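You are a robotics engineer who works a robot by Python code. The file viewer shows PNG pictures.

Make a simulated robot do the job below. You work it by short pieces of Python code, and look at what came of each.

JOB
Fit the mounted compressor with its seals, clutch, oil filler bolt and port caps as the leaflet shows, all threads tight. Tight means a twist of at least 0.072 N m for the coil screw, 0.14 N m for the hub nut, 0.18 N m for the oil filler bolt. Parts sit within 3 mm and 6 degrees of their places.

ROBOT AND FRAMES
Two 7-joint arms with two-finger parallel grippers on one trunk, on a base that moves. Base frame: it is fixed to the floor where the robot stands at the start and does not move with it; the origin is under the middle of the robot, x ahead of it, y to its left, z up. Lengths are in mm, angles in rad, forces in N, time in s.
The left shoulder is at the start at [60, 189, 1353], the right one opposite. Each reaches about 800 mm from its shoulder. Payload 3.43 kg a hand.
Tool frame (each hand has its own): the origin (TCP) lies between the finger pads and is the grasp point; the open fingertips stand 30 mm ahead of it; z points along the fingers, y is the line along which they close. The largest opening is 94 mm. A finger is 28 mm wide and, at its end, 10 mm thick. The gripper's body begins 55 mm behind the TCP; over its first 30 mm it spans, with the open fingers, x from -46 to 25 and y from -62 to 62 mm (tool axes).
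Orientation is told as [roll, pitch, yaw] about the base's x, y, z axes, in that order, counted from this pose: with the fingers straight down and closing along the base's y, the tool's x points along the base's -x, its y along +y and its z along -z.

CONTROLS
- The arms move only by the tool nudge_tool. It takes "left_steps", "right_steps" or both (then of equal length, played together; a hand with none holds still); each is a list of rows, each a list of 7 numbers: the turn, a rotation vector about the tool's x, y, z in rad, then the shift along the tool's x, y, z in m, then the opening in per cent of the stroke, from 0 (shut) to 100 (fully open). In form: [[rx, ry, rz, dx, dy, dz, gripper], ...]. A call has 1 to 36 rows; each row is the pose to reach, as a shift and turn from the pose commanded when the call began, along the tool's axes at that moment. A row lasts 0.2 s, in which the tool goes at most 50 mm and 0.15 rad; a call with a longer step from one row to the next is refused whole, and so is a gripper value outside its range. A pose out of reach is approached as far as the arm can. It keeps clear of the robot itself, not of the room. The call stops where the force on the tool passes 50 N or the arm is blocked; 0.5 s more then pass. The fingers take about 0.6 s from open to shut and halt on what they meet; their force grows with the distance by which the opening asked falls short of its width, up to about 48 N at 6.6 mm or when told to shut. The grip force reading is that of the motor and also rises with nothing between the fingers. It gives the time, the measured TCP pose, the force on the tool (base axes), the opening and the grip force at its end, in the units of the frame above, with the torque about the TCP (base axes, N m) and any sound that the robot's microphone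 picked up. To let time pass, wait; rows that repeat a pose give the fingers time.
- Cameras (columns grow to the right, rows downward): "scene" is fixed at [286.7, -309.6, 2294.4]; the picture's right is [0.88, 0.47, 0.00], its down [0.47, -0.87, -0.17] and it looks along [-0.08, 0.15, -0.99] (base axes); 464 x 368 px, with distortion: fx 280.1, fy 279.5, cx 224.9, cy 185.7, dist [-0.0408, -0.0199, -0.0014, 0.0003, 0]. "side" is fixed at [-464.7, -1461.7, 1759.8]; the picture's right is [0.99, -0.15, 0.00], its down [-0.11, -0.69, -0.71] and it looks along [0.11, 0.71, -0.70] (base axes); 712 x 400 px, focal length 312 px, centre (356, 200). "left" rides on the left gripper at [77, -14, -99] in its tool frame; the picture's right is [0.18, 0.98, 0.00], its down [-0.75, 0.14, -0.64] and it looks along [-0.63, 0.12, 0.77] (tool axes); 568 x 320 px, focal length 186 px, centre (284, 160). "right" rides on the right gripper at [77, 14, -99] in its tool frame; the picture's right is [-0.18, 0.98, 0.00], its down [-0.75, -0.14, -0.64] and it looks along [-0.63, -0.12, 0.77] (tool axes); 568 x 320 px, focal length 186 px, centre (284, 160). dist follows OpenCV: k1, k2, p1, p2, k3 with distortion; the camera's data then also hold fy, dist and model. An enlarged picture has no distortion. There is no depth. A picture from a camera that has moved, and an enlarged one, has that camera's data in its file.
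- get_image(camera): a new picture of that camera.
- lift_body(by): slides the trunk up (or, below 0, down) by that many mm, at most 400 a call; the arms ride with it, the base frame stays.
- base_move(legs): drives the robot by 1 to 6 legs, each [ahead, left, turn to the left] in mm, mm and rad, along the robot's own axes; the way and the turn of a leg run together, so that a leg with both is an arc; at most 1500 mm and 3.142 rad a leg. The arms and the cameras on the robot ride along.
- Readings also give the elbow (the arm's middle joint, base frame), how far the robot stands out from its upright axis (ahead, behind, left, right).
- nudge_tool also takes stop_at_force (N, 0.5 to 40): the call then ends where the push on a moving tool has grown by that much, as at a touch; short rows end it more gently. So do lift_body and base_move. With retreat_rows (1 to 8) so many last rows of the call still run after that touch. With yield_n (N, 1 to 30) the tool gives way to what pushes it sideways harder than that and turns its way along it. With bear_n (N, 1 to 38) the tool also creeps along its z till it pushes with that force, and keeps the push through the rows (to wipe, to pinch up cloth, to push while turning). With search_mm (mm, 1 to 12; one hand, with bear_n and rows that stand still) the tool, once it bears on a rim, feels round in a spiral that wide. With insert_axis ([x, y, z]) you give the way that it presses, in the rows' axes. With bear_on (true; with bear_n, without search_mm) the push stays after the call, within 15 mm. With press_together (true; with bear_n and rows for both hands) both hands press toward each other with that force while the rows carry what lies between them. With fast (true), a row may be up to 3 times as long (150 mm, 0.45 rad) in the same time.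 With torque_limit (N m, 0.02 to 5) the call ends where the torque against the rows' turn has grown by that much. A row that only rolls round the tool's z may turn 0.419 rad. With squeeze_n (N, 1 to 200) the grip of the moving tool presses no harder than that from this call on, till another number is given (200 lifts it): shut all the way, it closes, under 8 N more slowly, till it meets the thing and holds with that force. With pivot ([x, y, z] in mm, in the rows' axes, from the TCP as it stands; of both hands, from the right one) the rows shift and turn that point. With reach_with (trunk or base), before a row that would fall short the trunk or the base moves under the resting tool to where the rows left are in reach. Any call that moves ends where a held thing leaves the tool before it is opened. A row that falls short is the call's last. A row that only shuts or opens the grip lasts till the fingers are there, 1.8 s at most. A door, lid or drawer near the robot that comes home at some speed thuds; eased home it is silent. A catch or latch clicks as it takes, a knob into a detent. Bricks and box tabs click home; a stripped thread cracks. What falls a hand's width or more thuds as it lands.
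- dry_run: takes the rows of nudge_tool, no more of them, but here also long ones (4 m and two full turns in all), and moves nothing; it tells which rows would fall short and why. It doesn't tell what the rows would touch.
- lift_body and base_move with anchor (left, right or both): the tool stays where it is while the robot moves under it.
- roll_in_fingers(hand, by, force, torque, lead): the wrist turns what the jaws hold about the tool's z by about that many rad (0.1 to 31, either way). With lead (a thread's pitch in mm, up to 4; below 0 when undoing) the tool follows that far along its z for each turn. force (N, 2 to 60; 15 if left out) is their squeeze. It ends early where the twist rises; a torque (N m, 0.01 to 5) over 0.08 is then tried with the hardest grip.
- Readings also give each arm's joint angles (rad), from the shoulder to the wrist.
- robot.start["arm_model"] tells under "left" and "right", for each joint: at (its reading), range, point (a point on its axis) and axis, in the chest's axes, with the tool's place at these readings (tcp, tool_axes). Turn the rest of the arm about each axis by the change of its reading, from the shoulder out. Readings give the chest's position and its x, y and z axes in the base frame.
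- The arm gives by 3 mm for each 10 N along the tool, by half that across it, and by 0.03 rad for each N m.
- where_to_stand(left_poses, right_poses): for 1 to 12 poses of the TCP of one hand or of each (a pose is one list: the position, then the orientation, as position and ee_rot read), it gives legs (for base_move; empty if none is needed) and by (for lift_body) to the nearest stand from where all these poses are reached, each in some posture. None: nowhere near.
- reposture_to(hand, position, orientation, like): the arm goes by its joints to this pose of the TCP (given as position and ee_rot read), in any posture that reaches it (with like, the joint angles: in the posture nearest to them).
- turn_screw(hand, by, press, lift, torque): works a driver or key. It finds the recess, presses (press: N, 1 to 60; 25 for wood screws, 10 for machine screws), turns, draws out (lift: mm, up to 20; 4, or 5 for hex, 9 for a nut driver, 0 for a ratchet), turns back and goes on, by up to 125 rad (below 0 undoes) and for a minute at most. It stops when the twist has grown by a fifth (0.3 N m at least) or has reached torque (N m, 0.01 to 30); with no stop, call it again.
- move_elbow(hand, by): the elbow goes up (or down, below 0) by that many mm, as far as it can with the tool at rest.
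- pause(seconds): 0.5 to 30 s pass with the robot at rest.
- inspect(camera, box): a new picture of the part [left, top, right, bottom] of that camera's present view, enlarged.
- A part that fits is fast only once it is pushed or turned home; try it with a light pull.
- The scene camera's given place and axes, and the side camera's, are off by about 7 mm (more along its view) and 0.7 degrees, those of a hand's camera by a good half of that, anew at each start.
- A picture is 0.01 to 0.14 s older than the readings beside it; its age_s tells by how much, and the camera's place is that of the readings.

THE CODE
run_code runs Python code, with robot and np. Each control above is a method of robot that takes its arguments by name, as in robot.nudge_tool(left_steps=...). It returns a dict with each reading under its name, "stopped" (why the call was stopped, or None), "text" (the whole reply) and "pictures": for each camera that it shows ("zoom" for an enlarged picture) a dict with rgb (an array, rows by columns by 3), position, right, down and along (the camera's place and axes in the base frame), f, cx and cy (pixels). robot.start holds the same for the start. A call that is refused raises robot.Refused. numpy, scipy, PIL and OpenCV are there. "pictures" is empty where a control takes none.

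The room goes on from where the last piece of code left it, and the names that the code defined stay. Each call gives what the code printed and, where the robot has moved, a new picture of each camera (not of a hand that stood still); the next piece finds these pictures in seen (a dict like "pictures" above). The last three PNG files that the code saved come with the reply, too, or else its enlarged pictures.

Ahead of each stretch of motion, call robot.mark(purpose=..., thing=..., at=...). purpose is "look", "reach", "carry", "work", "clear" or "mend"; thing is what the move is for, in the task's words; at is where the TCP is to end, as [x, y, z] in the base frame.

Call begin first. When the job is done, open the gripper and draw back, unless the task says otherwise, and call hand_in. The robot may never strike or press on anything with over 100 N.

Request:
begin()

```text
The code runs in /workdir/runs/start0.
time: 0.0
left_position: [352.3, 218.0, 1178.4]
left_ee_rot: [-0.001, 0.002, 0.001]
left_ft_force: [-0.3, 0.0, -0.8]
left_torque: [0.03, -0.01, 0.0]
left_grip_width: 94.1
left_grip_force: 0.0
left_joint angles: [0.098, 0.195, 0.424, 2.107, 0.0, 0.417, -0.098]
left_elbow: [208.8, 203.9, 1619.7]
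right_position: [339.3, -89.8, 1211.6]
right_ee_rot: [-0.001, 0.002, 0.0]
right_ft_force: [1.0, 0.3, -0.2]
right_torque: [0.0, -0.01, 0.01]
right_grip_width: 94.1
right_grip_force: 0.1
right_joint angles: [-0.342, 0.162, 0.318, 2.142, 0.0, 0.52, 0.342]
right_elbow: [182.9, -143.7, 1634.7]
trunk travel left (down, up): [-925.0, 65.0]
robot x, y, heading: [-1.5, 3.4, -0.003]
stands out: [398.0, 230.0, 280.0, 272.0]
chest position: [2.3, 0.2, 1352.2]
chest axes: [[1.0, 0.0, -0.0011], [0.0, 1.0, -0.0004], [0.0011, 0.0004, 1.0]]
at 0 s; pictures: scene, right, left, side
```

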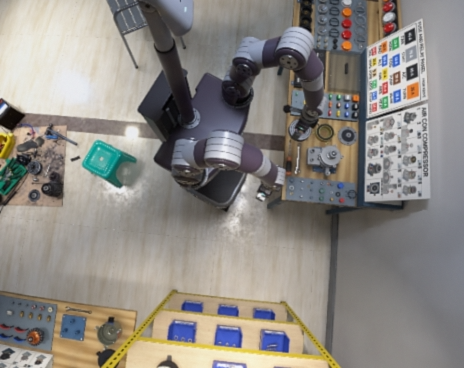

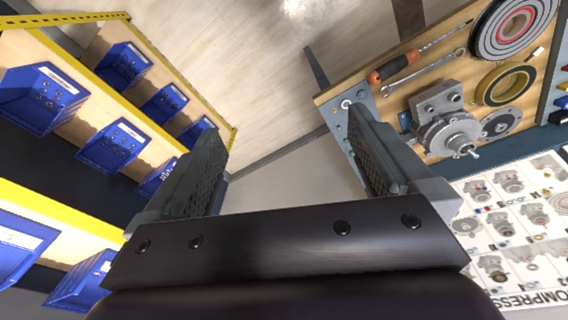

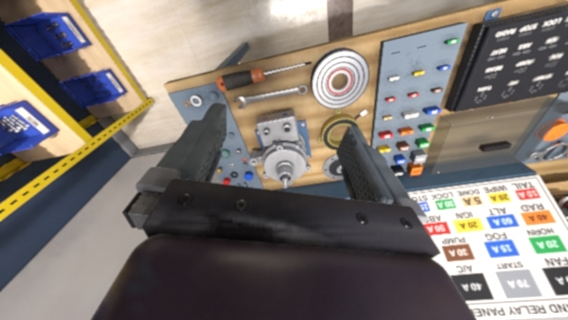

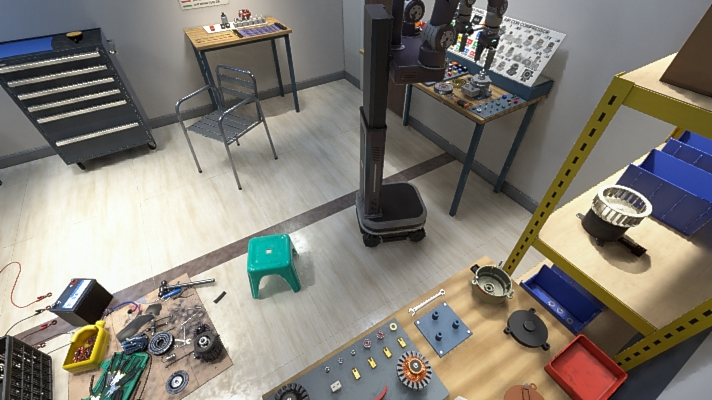

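```python
from PIL import Image
import cv2, os
def save(p, name, scale=1):
    im = Image.fromarray(np.asarray(p['rgb']).astype(np.uint8))
    if scale!=1: im = im.resize((int(im.width*scale), int(im.height*scale)), Image.LANCZOS)
    im.save(name)
r = robot.inspect(camera='scene', box=[360,100,440,205])
print(r['text']); 
p=r['pictures']['zoom']; print(p['rgb'].shape, {k:v for k,v in p.items() if k!='rgb'})
save(p,'a.png')
r = robot.inspect(camera='scene', box=[275,110,370,215])
save(r['pictures']['zoom'],'b.png')
r = robot.inspect(camera='side', box=[440,10,570,130])
save(r['pictures']['zoom'],'c.png')
print(robot.start.keys())
print(robot.start['arm_model'])
```

```text
3.42 times; it has an f, cx and cy of its own
(374, 464, 3) {'position': array([ 286.7, -309.6, 2294.4]), 'right': array([0.8805, 0.4741, 0.    ]), 'down': array([ 0.4675, -0.8682, -0.1665]), 'along': array([-0.0789,  0.1466, -0.986 ]), 'f': 956.9, 'cx': -383.9, 'cy': 304.6, 'age_s': 0.026}
dict_keys(['stopped', 'text', 'time', 'left_position', 'left_ee_rot', 'left_ft_force', 'left_torque', 'left_grip_width', 'left_grip_force', 'left_joint angles', 'left_elbow', 'right_position', 'right_ee_rot', 'right_ft_force', 'right_torque', 'right_grip_width', 'right_grip_force', 'right_joint angles', 'right_elbow', 'trunk travel left (down, up)', 'robot x, y, heading', 'stands out', 'chest position', 'chest axes', 'pictures', 'arm_model'])
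{'left': {'at': [0.09861, 0.19565, 0.42342, 2.10626, -0.00017, 0.41626, -0.09844], 'range': [[-2.25147, 2.25147], [-0.31416, 2.70526], [-0.45379, 1.65806], [0.03491, 2.56563], [-2.86234, 2.86234], [-2.00713, 0.95993], [-3.00197, 3.00197]], 'point': [[58.6, 188.4, -99.5], [58.5, 188.3, 0.5], [89.0, 191.3, 156.3], [208.7, 203.1, 265.6], [275.1, 209.7, 200.6], [349.4, 217.1, 32.4], [349.4, 217.1, -37.6]], 'axis': [[-0.0011, -0.0004, 1.0], [-0.0984, 0.9951, 0.0002], [-0.0984, 0.9951, 0.0002], [-0.0984, 0.9951, 0.0002], [-0.4035, -0.0401, 0.9141], [-0.0982, 0.9952, 0.0003], [-0.0011, -0.0004, 1.0]], 'slides': [False, False, False, False, False, False, False], 'tcp': [349.6, 217.2, -172.6], 'tool_axes': [[-1.0, 0.0001, -0.0011], [0.0001, 1.0, 0.0004], [0.0011, 0.0004, -1.0]]}, 'right': {'at': [-0.34174, 0.16197, 0.318, 2.141, 0.0, 0.52063, 0.34156], 'range': [[-2.25147, 2.25147], [-0.31416, 2.70526], [-0.45379, 1.65806], [0.03491, 2.56563], [-2.86234, 2.86234], [-2.00713, 0.95993], [-3.00197, 3.00197]], 'point': [[58.6, -189.3, -99.6], [58.5, -189.3, 0.4], [82.4, -180.8, 157.1], [180.3, -146.0, 282.0], [249.3, -121.4, 224.3], [335.7, -90.7, 64.9], [335.8, -90.7, -5.1]], 'axis': [[0.0011, 0.0004, -1.0], [-0.3351, 0.9422, 0.0], [-0.3351, 0.9422, 0.0], [-0.3351, 0.9422, 0.0], [0.4697, 0.167, -0.8669], [-0.3351, 0.9422, 0.0], [0.0011, 0.0004, -1.0]], 'slides': [False, False, False, False, False, False, False], 'tcp': [335.9, -90.7, -140.1], 'tool_axes': [[-1.0, -0.0001, -0.0011], [-0.0001, 1.0, 0.0004], [0.0011, 0.0004, -1.0]]}}
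at 0 s; pictures: a.png, b.png, c.png
```

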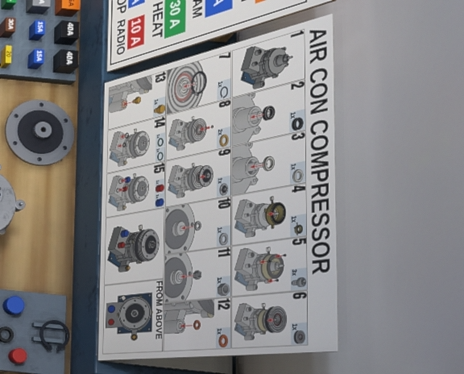

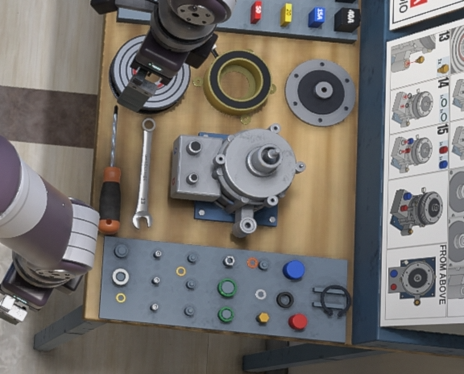

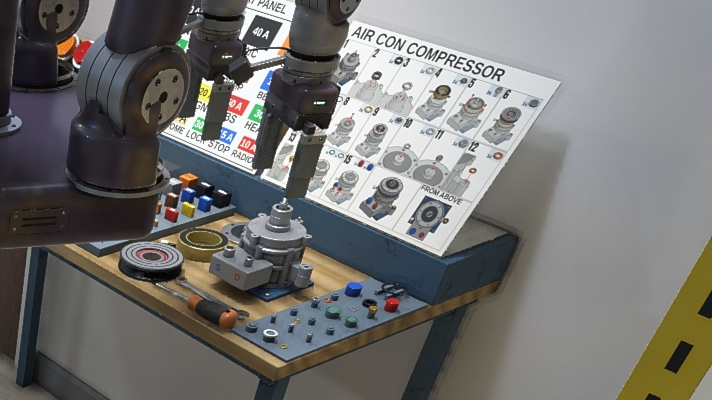

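```python
def zoom(cam, box):
    r = robot.inspect(camera=cam, box=list(box))
    return r['pictures']['zoom']
z1=zoom('scene',[355,100,432,161]); z2=zoom('scene',[355,145,432,206])
for i,z in enumerate([z1,z2]):
    print(z['f'],z['cx'],z['cy'],z['rgb'].shape)
    im=Image.fromarray(z['rgb']).rotate(90,expand=True); im=im.resize((im.width*3,im.height*3),Image.LANCZOS); im.save(f'a{i}.png')
```

```text
1557.1 -730.2 502.9 (374, 464, 3)
1578.4 -740.2 244.9 (374, 464, 3)
at 0 s; pictures: a0.png, a1.png
```

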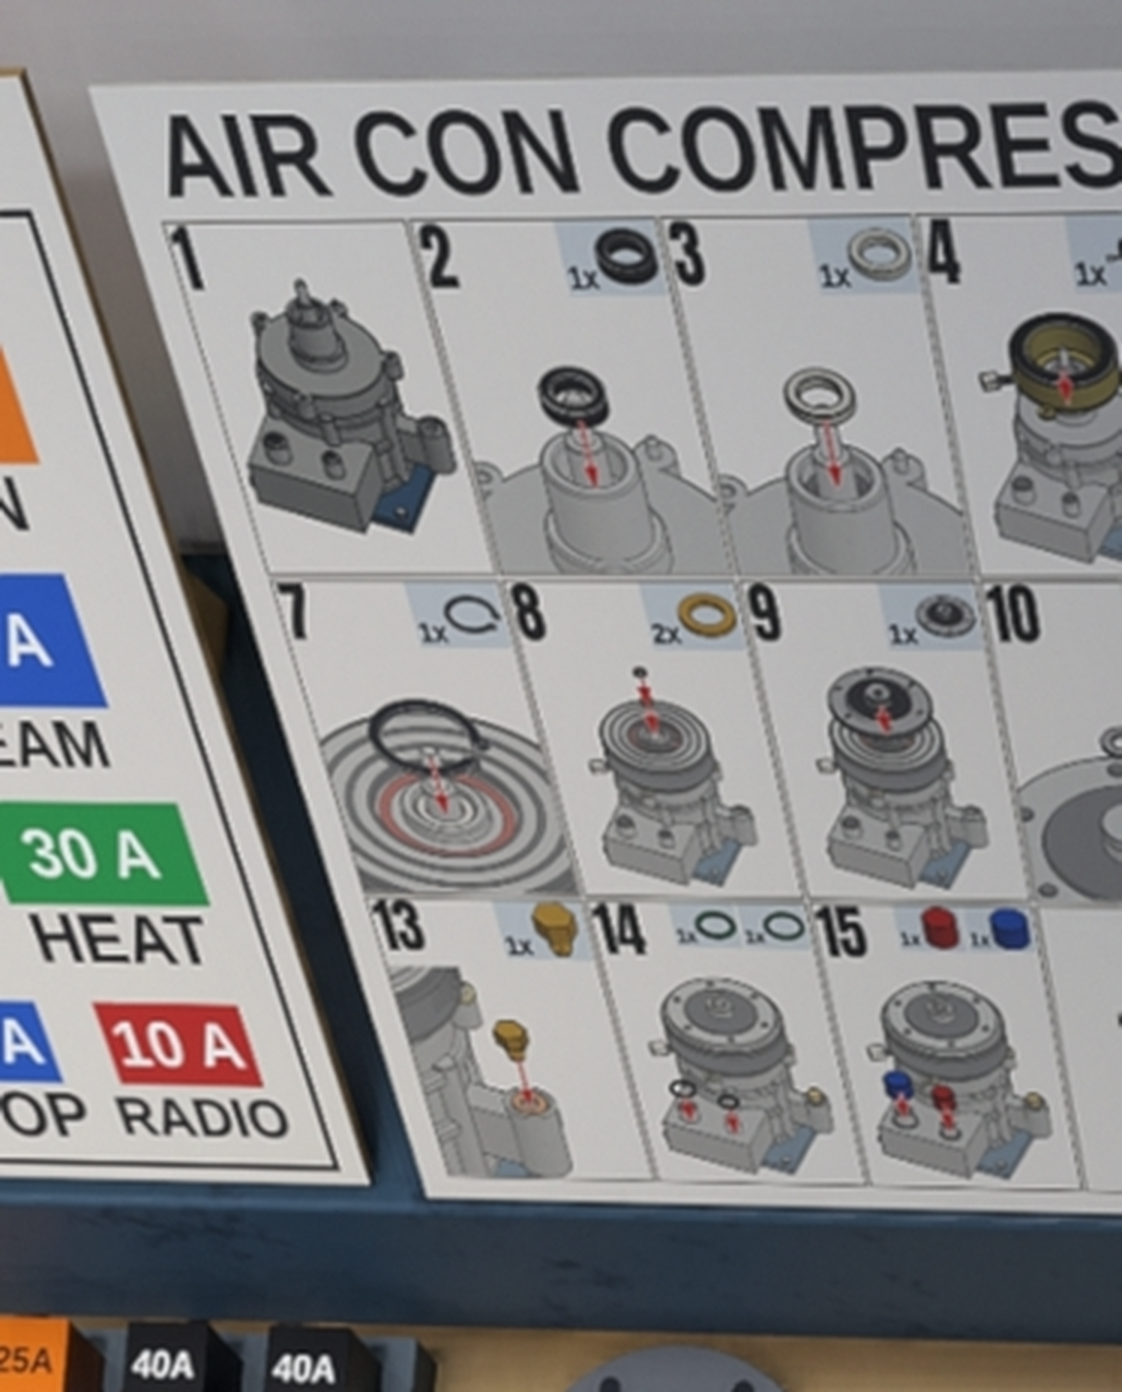

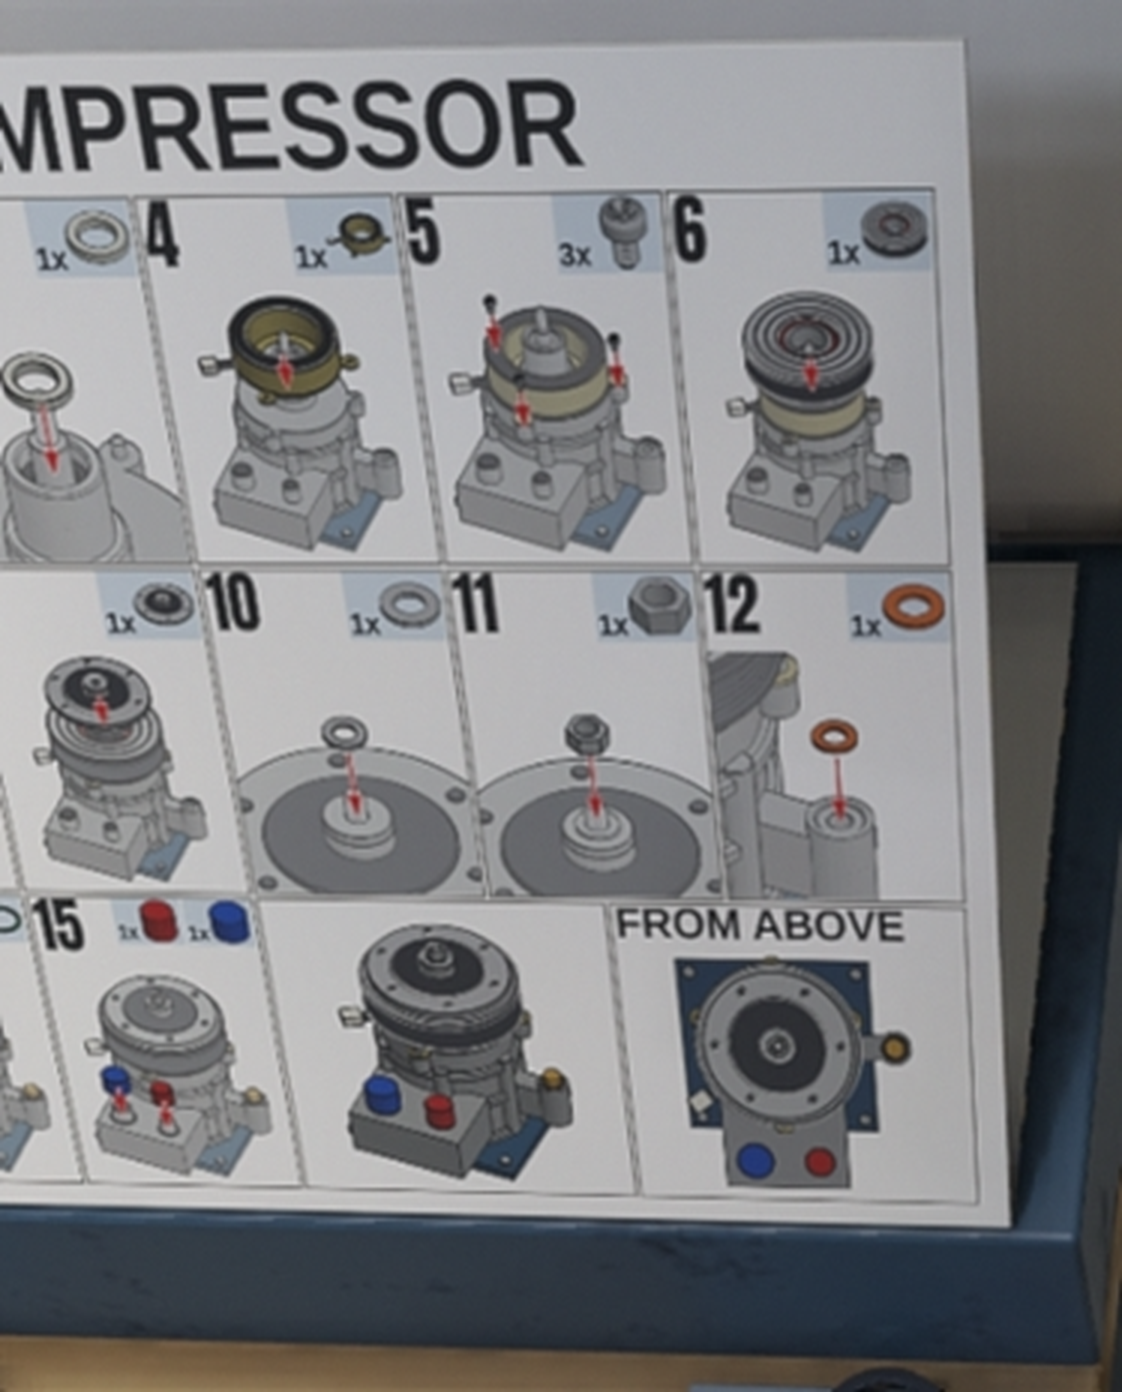

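```python
def zs(cam, box, name, scale=2.5, rot=0):
    z=zoom(cam,box)
    im=Image.fromarray(z['rgb'])
    if rot: im=im.rotate(rot,expand=True)
    im=im.resize((int(im.width*scale),int(im.height*scale)),Image.LANCZOS); im.save(name)
    print(name, {k:(np.round(v,4).tolist() if not isinstance(v,str) else v) for k,v in z.items() if k!='rgb'}, z['rgb'].shape)
    return z
zA=zs('scene',[282,160,359,221],'a.png',3)
zB=zs('scene',[282,112,359,173],'b.png',3)
zC=zs('side',[432,62,550,128],'c.png',2)
```

```text
a.png {'position': [286.7, -309.6, 2294.4], 'right': [0.8805, 0.4741, 0.0], 'down': [0.4675, -0.8682, -0.1665], 'along': [-0.0789, 0.1466, -0.986], 'f': 1657.6, 'cx': -338.8, 'cy': 157.4, 'age_s': 0.026} (374, 464, 3)
b.png {'position': [286.7, -309.6, 2294.4], 'right': [0.8805, 0.4741, 0.0], 'down': [0.4675, -0.8682, -0.1665], 'along': [-0.0789, 0.1466, -0.986], 'f': 1649.8, 'cx': -336.7, 'cy': 444.4, 'age_s': 0.026} (374, 464, 3)
c.png {'position': [-464.7, -1461.7, 1759.8], 'right': [0.9884, -0.1522, 0.0], 'down': [-0.1066, -0.692, -0.714], 'along': [0.1087, 0.7056, -0.7002], 'f': 1885.1, 'cx': -458.6, 'cy': 833.6, 'age_s': 0.016} (400, 712, 3)
at 0 s; pictures: a.png, b.png, c.png
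```

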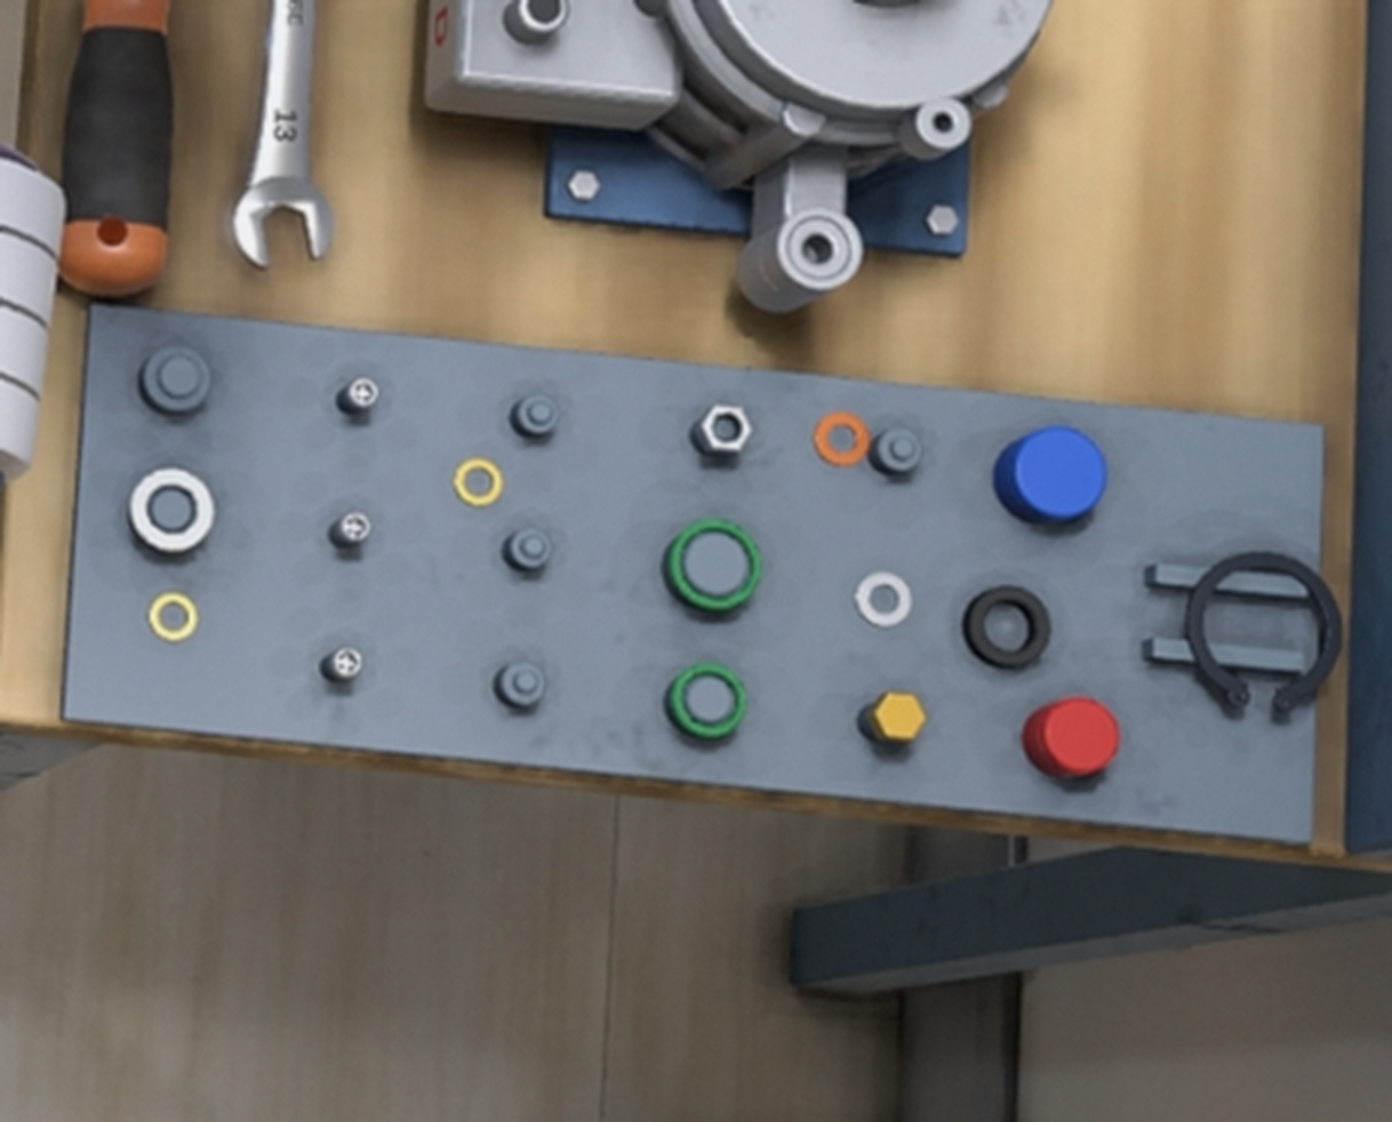

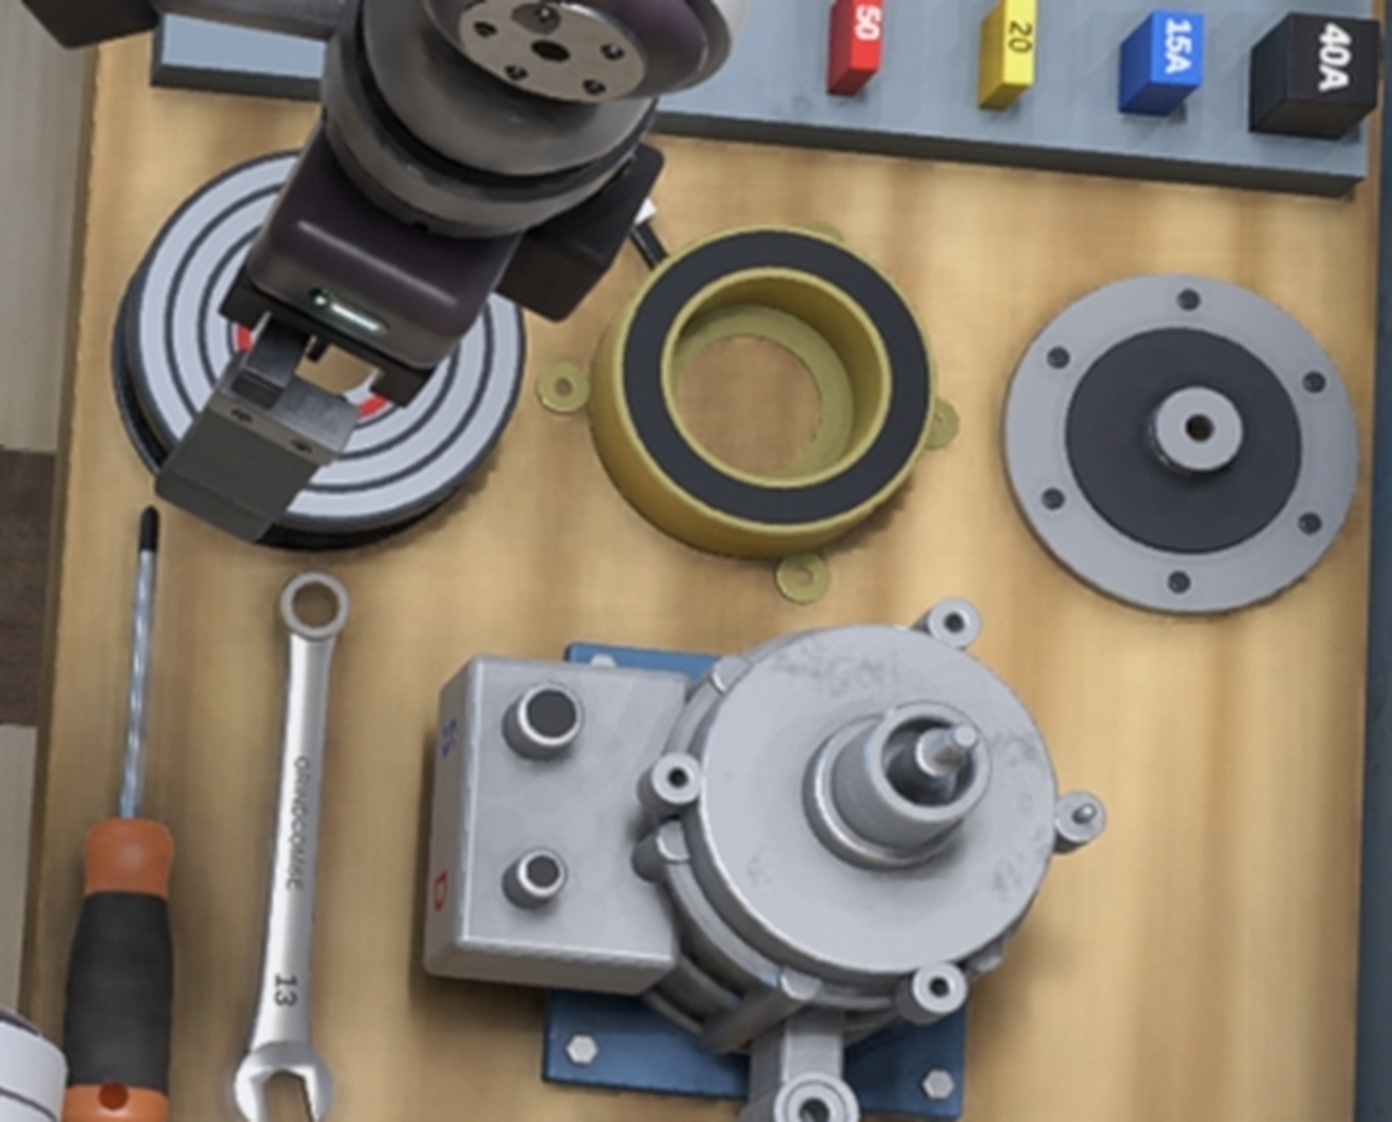

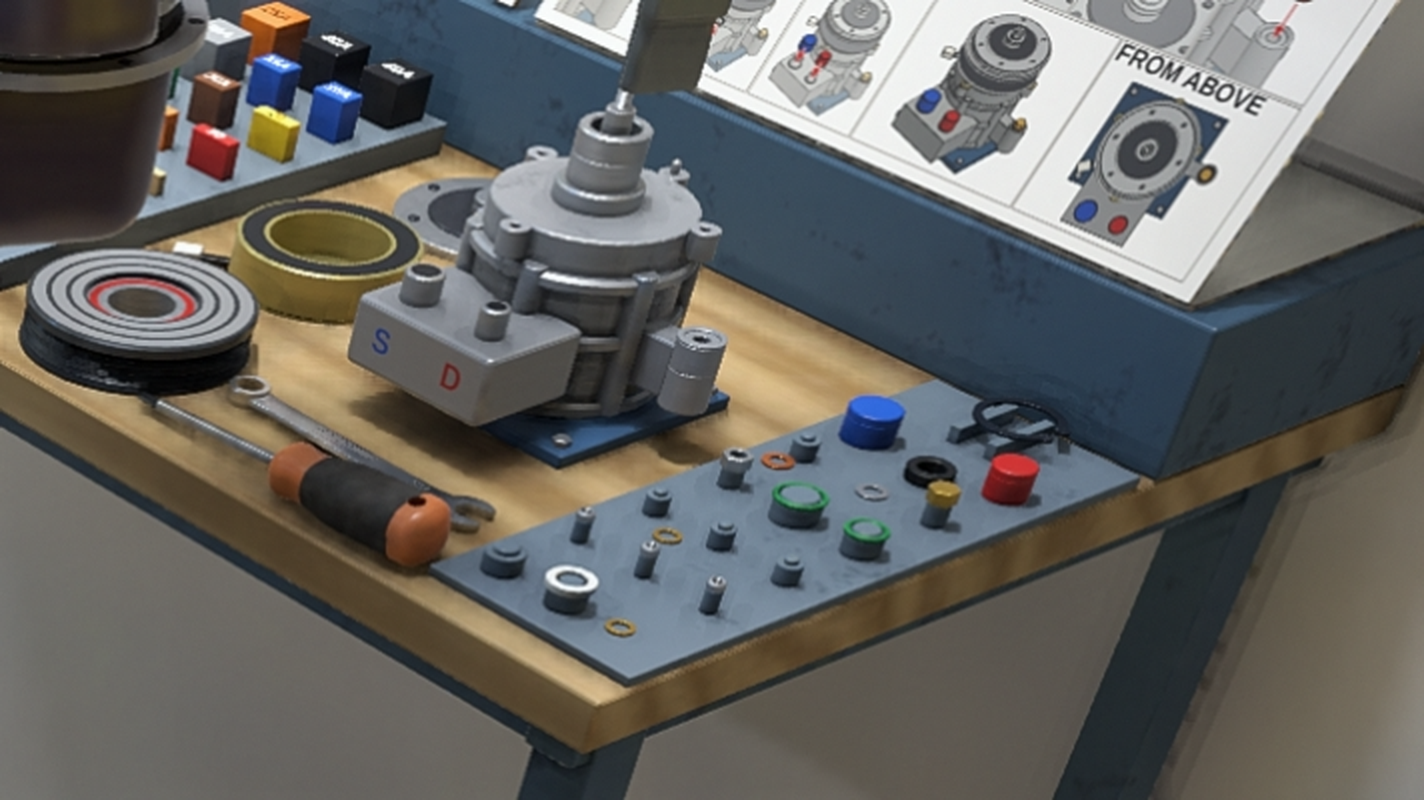

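```python
zL=zs('left',[230,90,370,200],'a.png',2.5)
zR=zs('right',[385,60,535,170],'b.png',2.5)
zL2=zs('left',[160,40,300,120],'c.png',2.5)
```

```text
a.png {'position': [275.0, 203.5, 1278.3], 'right': [-0.1829, 0.9831, 0.0018], 'down': [0.7541, 0.1391, 0.6418], 'along': [0.6308, 0.1188, -0.7668], 'f': 542.3, 'cx': 237.5, 'cy': 203.6, 'age_s': 0.047} (320, 568, 3)
b.png {'position': [260.8, -75.3, 1310.3], 'right': [0.1841, 0.9829, -0.0013], 'down': [0.7534, -0.1403, 0.6424], 'along': [0.6313, -0.1193, -0.7663], 'f': 542.3, 'cx': -228.0, 'cy': 290.9, 'age_s': 0.027} (320, 568, 3)
c.png {'position': [275.0, 203.5, 1278.3], 'right': [-0.1829, 0.9831, 0.0018], 'down': [0.7541, 0.1391, 0.6418], 'along': [0.6308, 0.1188, -0.7668], 'f': 745.6, 'cx': 500.0, 'cy': 480.0, 'age_s': 0.047} (320, 568, 3)
at 0 s; pictures: a.png, b.png, c.png
```

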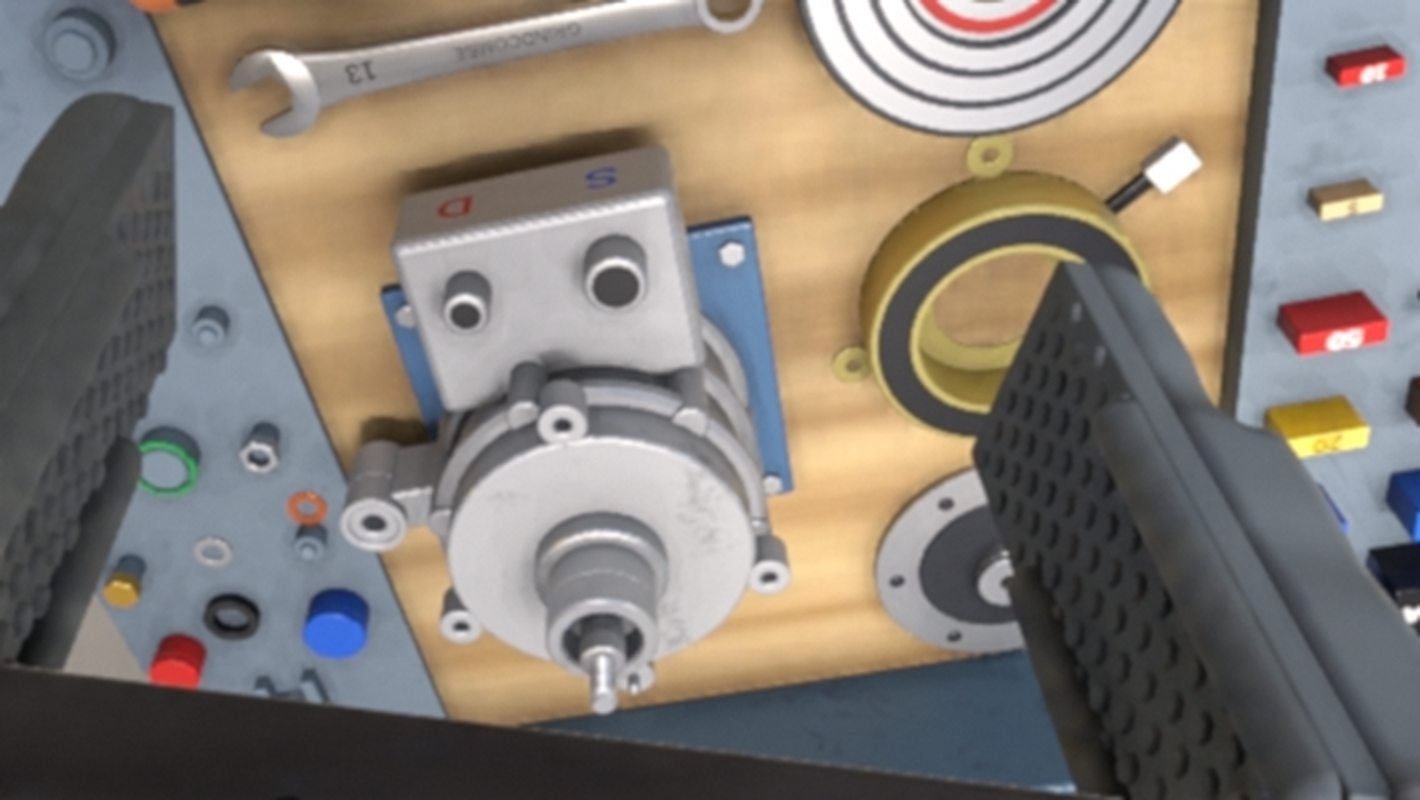

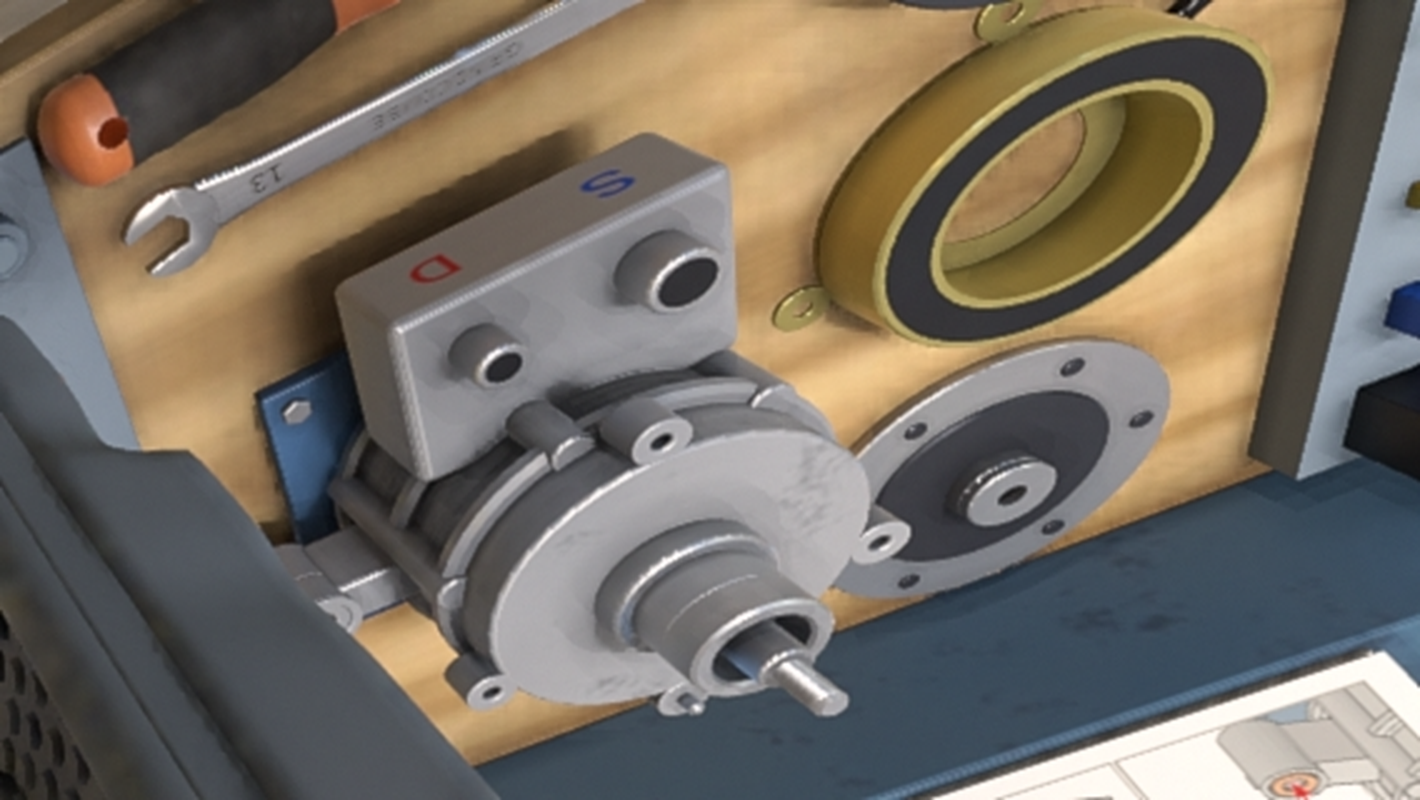

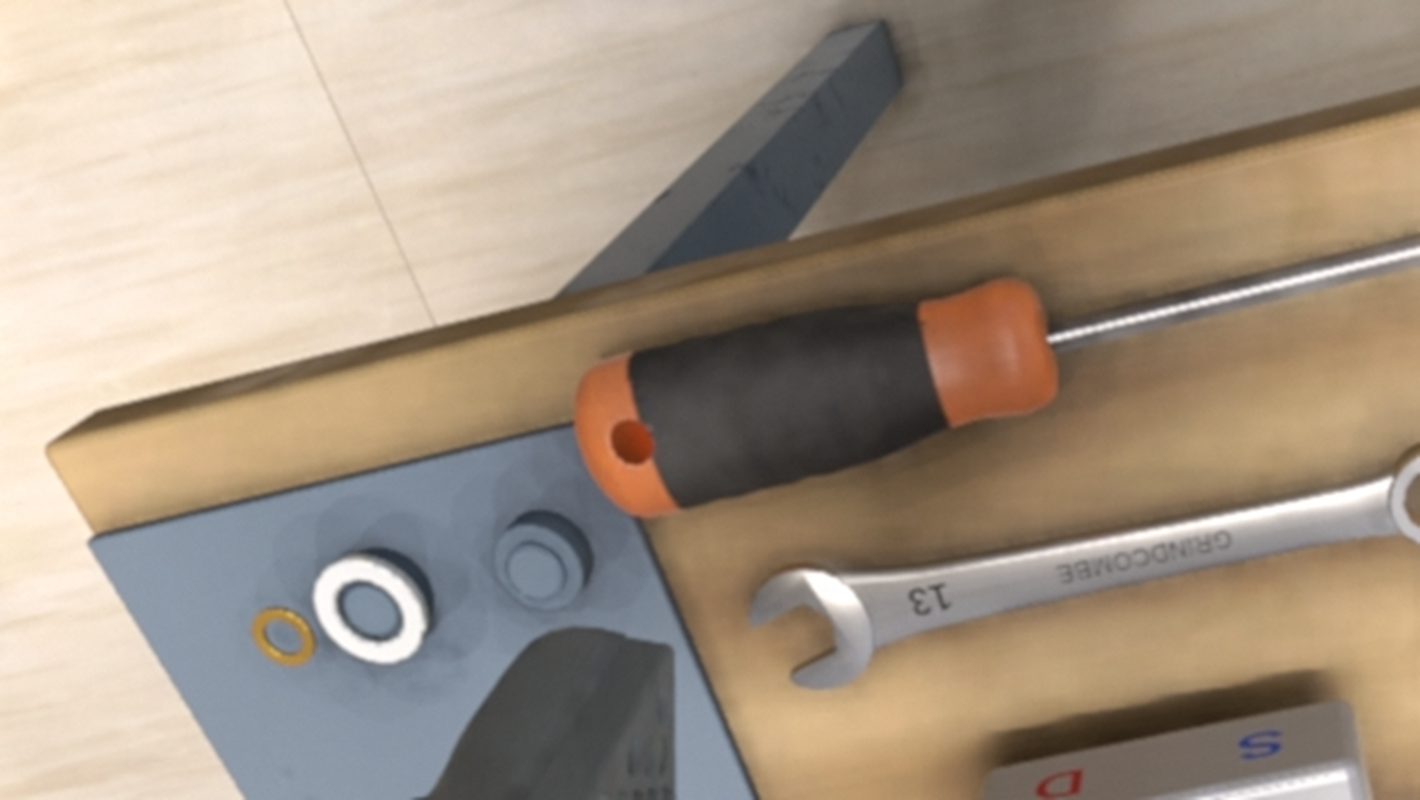

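```python
from scipy.spatial.transform import Rotation as Rot
from scipy.optimize import least_squares
np.set_printoptions(precision=2, suppress=True, linewidth=160)
def camR(p):
    R=np.array([p['right'],p['down'],p['along']],float).T
    u,s,vt=np.linalg.svd(R); return u@vt
def nrm(p,u,v,s=1):
    u=(u+0.5)/s-0.5; v=(v+0.5)/s-0.5
    return np.array([(u-p['cx'])/p['f'],(v-p['cy'])/p['f']])
obs0={
'oil':[('scene',zA,817,249,3),('left',zL,372,523,2.5),('side',zC,701,339,2)],
'shaft':[('scene',zB,964,738,3),('left',zL,603,700,2.5),('right',zR,830,703,2.5)],
'b1':[('scene',zB,677,777,3),('left',zL,562,424,2.5),('right',zR,661,440,2.5),('side',zC,514,226,2)],
'b2':[('scene',zB,955,621,3),('left',zL,768,576,2.5),('right',zR,881,541,2.5),('side',zC,541,152,2)],
'b3':[('scene',zB,938,987,3),('left',zL,460,625,2.5),('right',zR,490,692,2.5),('side',zC,705,230,2)],
'pin':[('scene',zB,1088,809,3),('left',zL,633,686,2.5),('right',zR,697,709,2.5),('side',zC,677,163,2)],
'pS':[('scene',zB,549,715,3),('left',zL,615,285,2.5),('right',zR,689,281,2.5),('side',zC,425,271,2)],
'pD':[('scene',zB,541,872,3),('left',zL,465,314,2.5),('right',zR,503,367,2.5),('side',zC,495,306,2)],
'bolt1':[('scene',zB,581,1049,3),('right',zR,297,411,2.5),('side',zC,562,439,2)],
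'nut':[('scene',zA,726,428,3),('left',zL,260,456,2.5),('side',zC,736,455,2)],
'cu':[('scene',zA,842,439,3),('left',zL,307,508,2.5),('side',zC,778,460,2)],
'wash':[('scene',zA,884,599,3),('left',zL,213,550,2.5),('side',zC,871,491,2)],
'seal':[('scene',zA,1008,625,3),('left',zL,231,619,2.5),('side',zC,931,467,2)],
'obolt':[('scene',zA,899,715,3),('left',zL,121,592,2.5),('side',zC,943,489,2)],
'blue':[('scene',zA,1058,472,3),('left',zL,336,630,2.5),('side',zC,874,409,2)],
'red':[('scene',zA,1078,736,3),('left',zL,176,668,2.5),('side',zC,1014,465,2)],
'oS':[('scene',zA,715,565,3),('left',zL,166,467,2.5),('side',zC,800,496,2)],
'oD':[('scene',zA,708,701,3),('side',zC,866,530,2)],
'felt':[('scene',zA,172,509,3),('left',zL2,369,610,2.5),('side',zC,572,579,2)],
'shim1':[('scene',zA,173,617,3),('left',zL2,284,636,2.5),('side',zC,620,627,2)],
'shim2':[('scene',zA,478,482,3),('side',zC,667,536,2)],
'peg0':[('scene',zA,178,377,3),('left',zL2,533,569,2.5),('side',zC,505,549,2)],
's1':[('scene',zA,363,392,3),('side',zC,585,511,2)],
's2':[('scene',zA,355,526,3),('side',zC,651,545,2)],
's3':[('scene',zA,347,662,3),('side',zC,717,581,2)],
'matc':[('scene',zA,63,718,3),('left',zL2,90,541,2.5),('side',zC,629,682,2)],
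'hub':[('scene',zB,1198,427,3),('right',zR,1012,493,2.5)],
'ear1':[('scene',zB,563,386,3),('left',zL,990,155,2.5),('right',zR,1006,15,2.5)],
'ear3':[('scene',zB,803,577,3),('left',zL,852,364,2.5),('right',zR,802,306,2.5)],
'coil':[('scene',zB,777,376,3),('right',zR,1074,188,2.5),('side',zC,329,235,2)],
'ring':[('scene',zB,314,604,3),('side',zC,249,384,2)],
'sdhole':[('scene',zA,113,231,3),('left',zL2,632,442,2.5),('right',zR,113,132,2.5),('side',zC,418,502,2)],
'sdtip':[('scene',zB,151,507,3),('side',zC,141,397,2)],
'pulley':[('scene',zB,326,340,3),('side',zC,142,298,2)],
'clip':[('scene',zA,1264,630,3),('side',zC,1018,420,2)],
'peg1':[('scene',zA,539,412,3),('left',zL,207,333,2.5),('side',zC,657,492,2)],
'peg4':[('scene',zA,900,447,3),('left',zL,309,549,2.5),('side',zC,807,438,2)],
}
def tri(rays):
    A=np.zeros((3,3));b=np.zeros(3)
    for o,d in rays:
        d=d/np.linalg.norm(d);M=np.eye(3)-np.outer(d,d);A+=M;b+=M@o
    return np.linalg.solve(A,b)
names=list(obs0); cams=['scene','side','left','right']
P0=np.array([tri([(np.array(p['position']),camR(p)@np.r_[nrm(p,u,v,s),1]) for c,p,u,v,s in obs0[n]]) for n in names])
def res(x):
    C=x[:24].reshape(4,6);P=x[24:].reshape(-1,3);out=[]
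    for i,n in enumerate(names):
        for c,p,u,v,s in obs0[n]:
            k=cams.index(c);R=camR(p)@Rot.from_rotvec(C[k,3:]).as_matrix();o=np.array(p['position'])+camR(p)@C[k,:3]
            q=R.T@(P[i]-o); out+=list((q[:2]/q[2]-nrm(p,u,v,s))*p['f']/0.7)
    for k in range(4):
        sg=(5,0.008) if k<2 else (2.5,0.0045)
        out+=list(C[k,:3]/sg[0])+list(C[k,3:]/sg[1])
    return np.array(out)
sol=least_squares(res,np.r_[np.zeros(24),P0.ravel()],loss='soft_l1',x_scale='jac')
print(np.sqrt(np.mean(sol.fun**2)));C=sol.x[:24].reshape(4,6);print(C[:,:3],np.degrees(C[:,3:]))
M0={n:p for n,p in zip(names,sol.x[24:].reshape(-1,3))}
for n in names: print(n,M0[n])
```

```text
0.6291115450868002
[[ -1.7    0.41 -13.69]
 [  0.08  -2.58   1.29]
 [ -1.32   0.05  -2.15]
 [  1.54  -1.35   9.38]] [[-0.59 -0.47 -0.3 ]
 [-0.33 -0.07  0.27]
 [-0.17  0.21  0.06]
 [ 0.02 -0.03  0.09]]
oil [600.11 184.04 910.01]
shaft [ 568.69  261.09 1010.4 ]
b1 [516.04 239.03 948.88]
b2 [565.06 317.16 949.72]
b3 [606.52 218.97 949.11]
pin [620.22 282.61 955.26]
pS [479.8  248.58 924.67]
pD [498.23 205.34 924.42]
bolt1 [541.96 185.61 861.08]
nut [608.3  137.29 871.22]
cu [643.19 154.67 857.22]
wash [674.04 117.53 856.83]
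seal [707.91 126.25 862.34]
obolt [687.79  83.91 874.06]
blue [698.72 171.75 870.86]
red [736.49 104.31 871.29]
oS [624.31 100.63 866.73]
oD [639.43  63.25 867.23]
felt [477.57  38.72 869.  ]
shim1 [493.85  13.38 856.51]
shim2 [554.84  92.24 856.24]
peg0 [461.85  75.22 866.67]
s1 [510.64  96.27 870.92]
s2 [526.32  59.21 871.43]
s3 [541.94  22.38 871.11]
matc [479.72 -28.43 853.22]
hub [620.8  445.57 867.3 ]
ear1 [449.93 373.98 850.06]
ear3 [538.81 353.33 851.74]
coil [499.93 395.42 876.97]
ring [411.41 271.79 859.12]
sdhole [424.29 101.16 880.5 ]
sdtip [355.25 277.17 854.24]
pulley [376.3  341.03 875.98]
clip [772.67 160.22 864.87]
peg1 [559.09 116.59 866.5 ]
peg4 [656.91 157.59 866.44]
at 0 s; pictures: none, as the robot has not moved
```

```python
z=zs('side',[445,35,505,85],'a.png',2)
zP=zs('left',[290,35,400,115],'b.png',2.5)
zS=zs('scene',[120,40,380,250],'c.png',3)
```

```text
a.png {'position': [-464.7, -1461.7, 1759.8], 'right': [0.9884, -0.1522, 0.0], 'down': [-0.1066, -0.692, -0.714], 'along': [0.1087, 0.7056, -0.7002], 'f': 2499.4, 'cx': -596.0, 'cy': 1320.0, 'age_s': 0.016} (400, 712, 3)
b.png {'position': [275.0, 203.5, 1278.3], 'right': [-0.1829, 0.9831, 0.0018], 'down': [0.7541, 0.1391, 0.6418], 'along': [0.6308, 0.1188, -0.7668], 'f': 745.6, 'cx': 40.0, 'cy': 500.0, 'age_s': 0.047} (320, 568, 3)
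c.png {'position': [286.7, -309.6, 2294.4], 'right': [0.8805, 0.4741, 0.0], 'down': [0.4675, -0.8682, -0.1665], 'along': [-0.0789, 0.1466, -0.986], 'f': 484.5, 'cx': 186.1, 'cy': 259.9, 'age_s': 0.026} (374, 464, 3)
at 0 s; pictures: a.png, b.png, c.png
```

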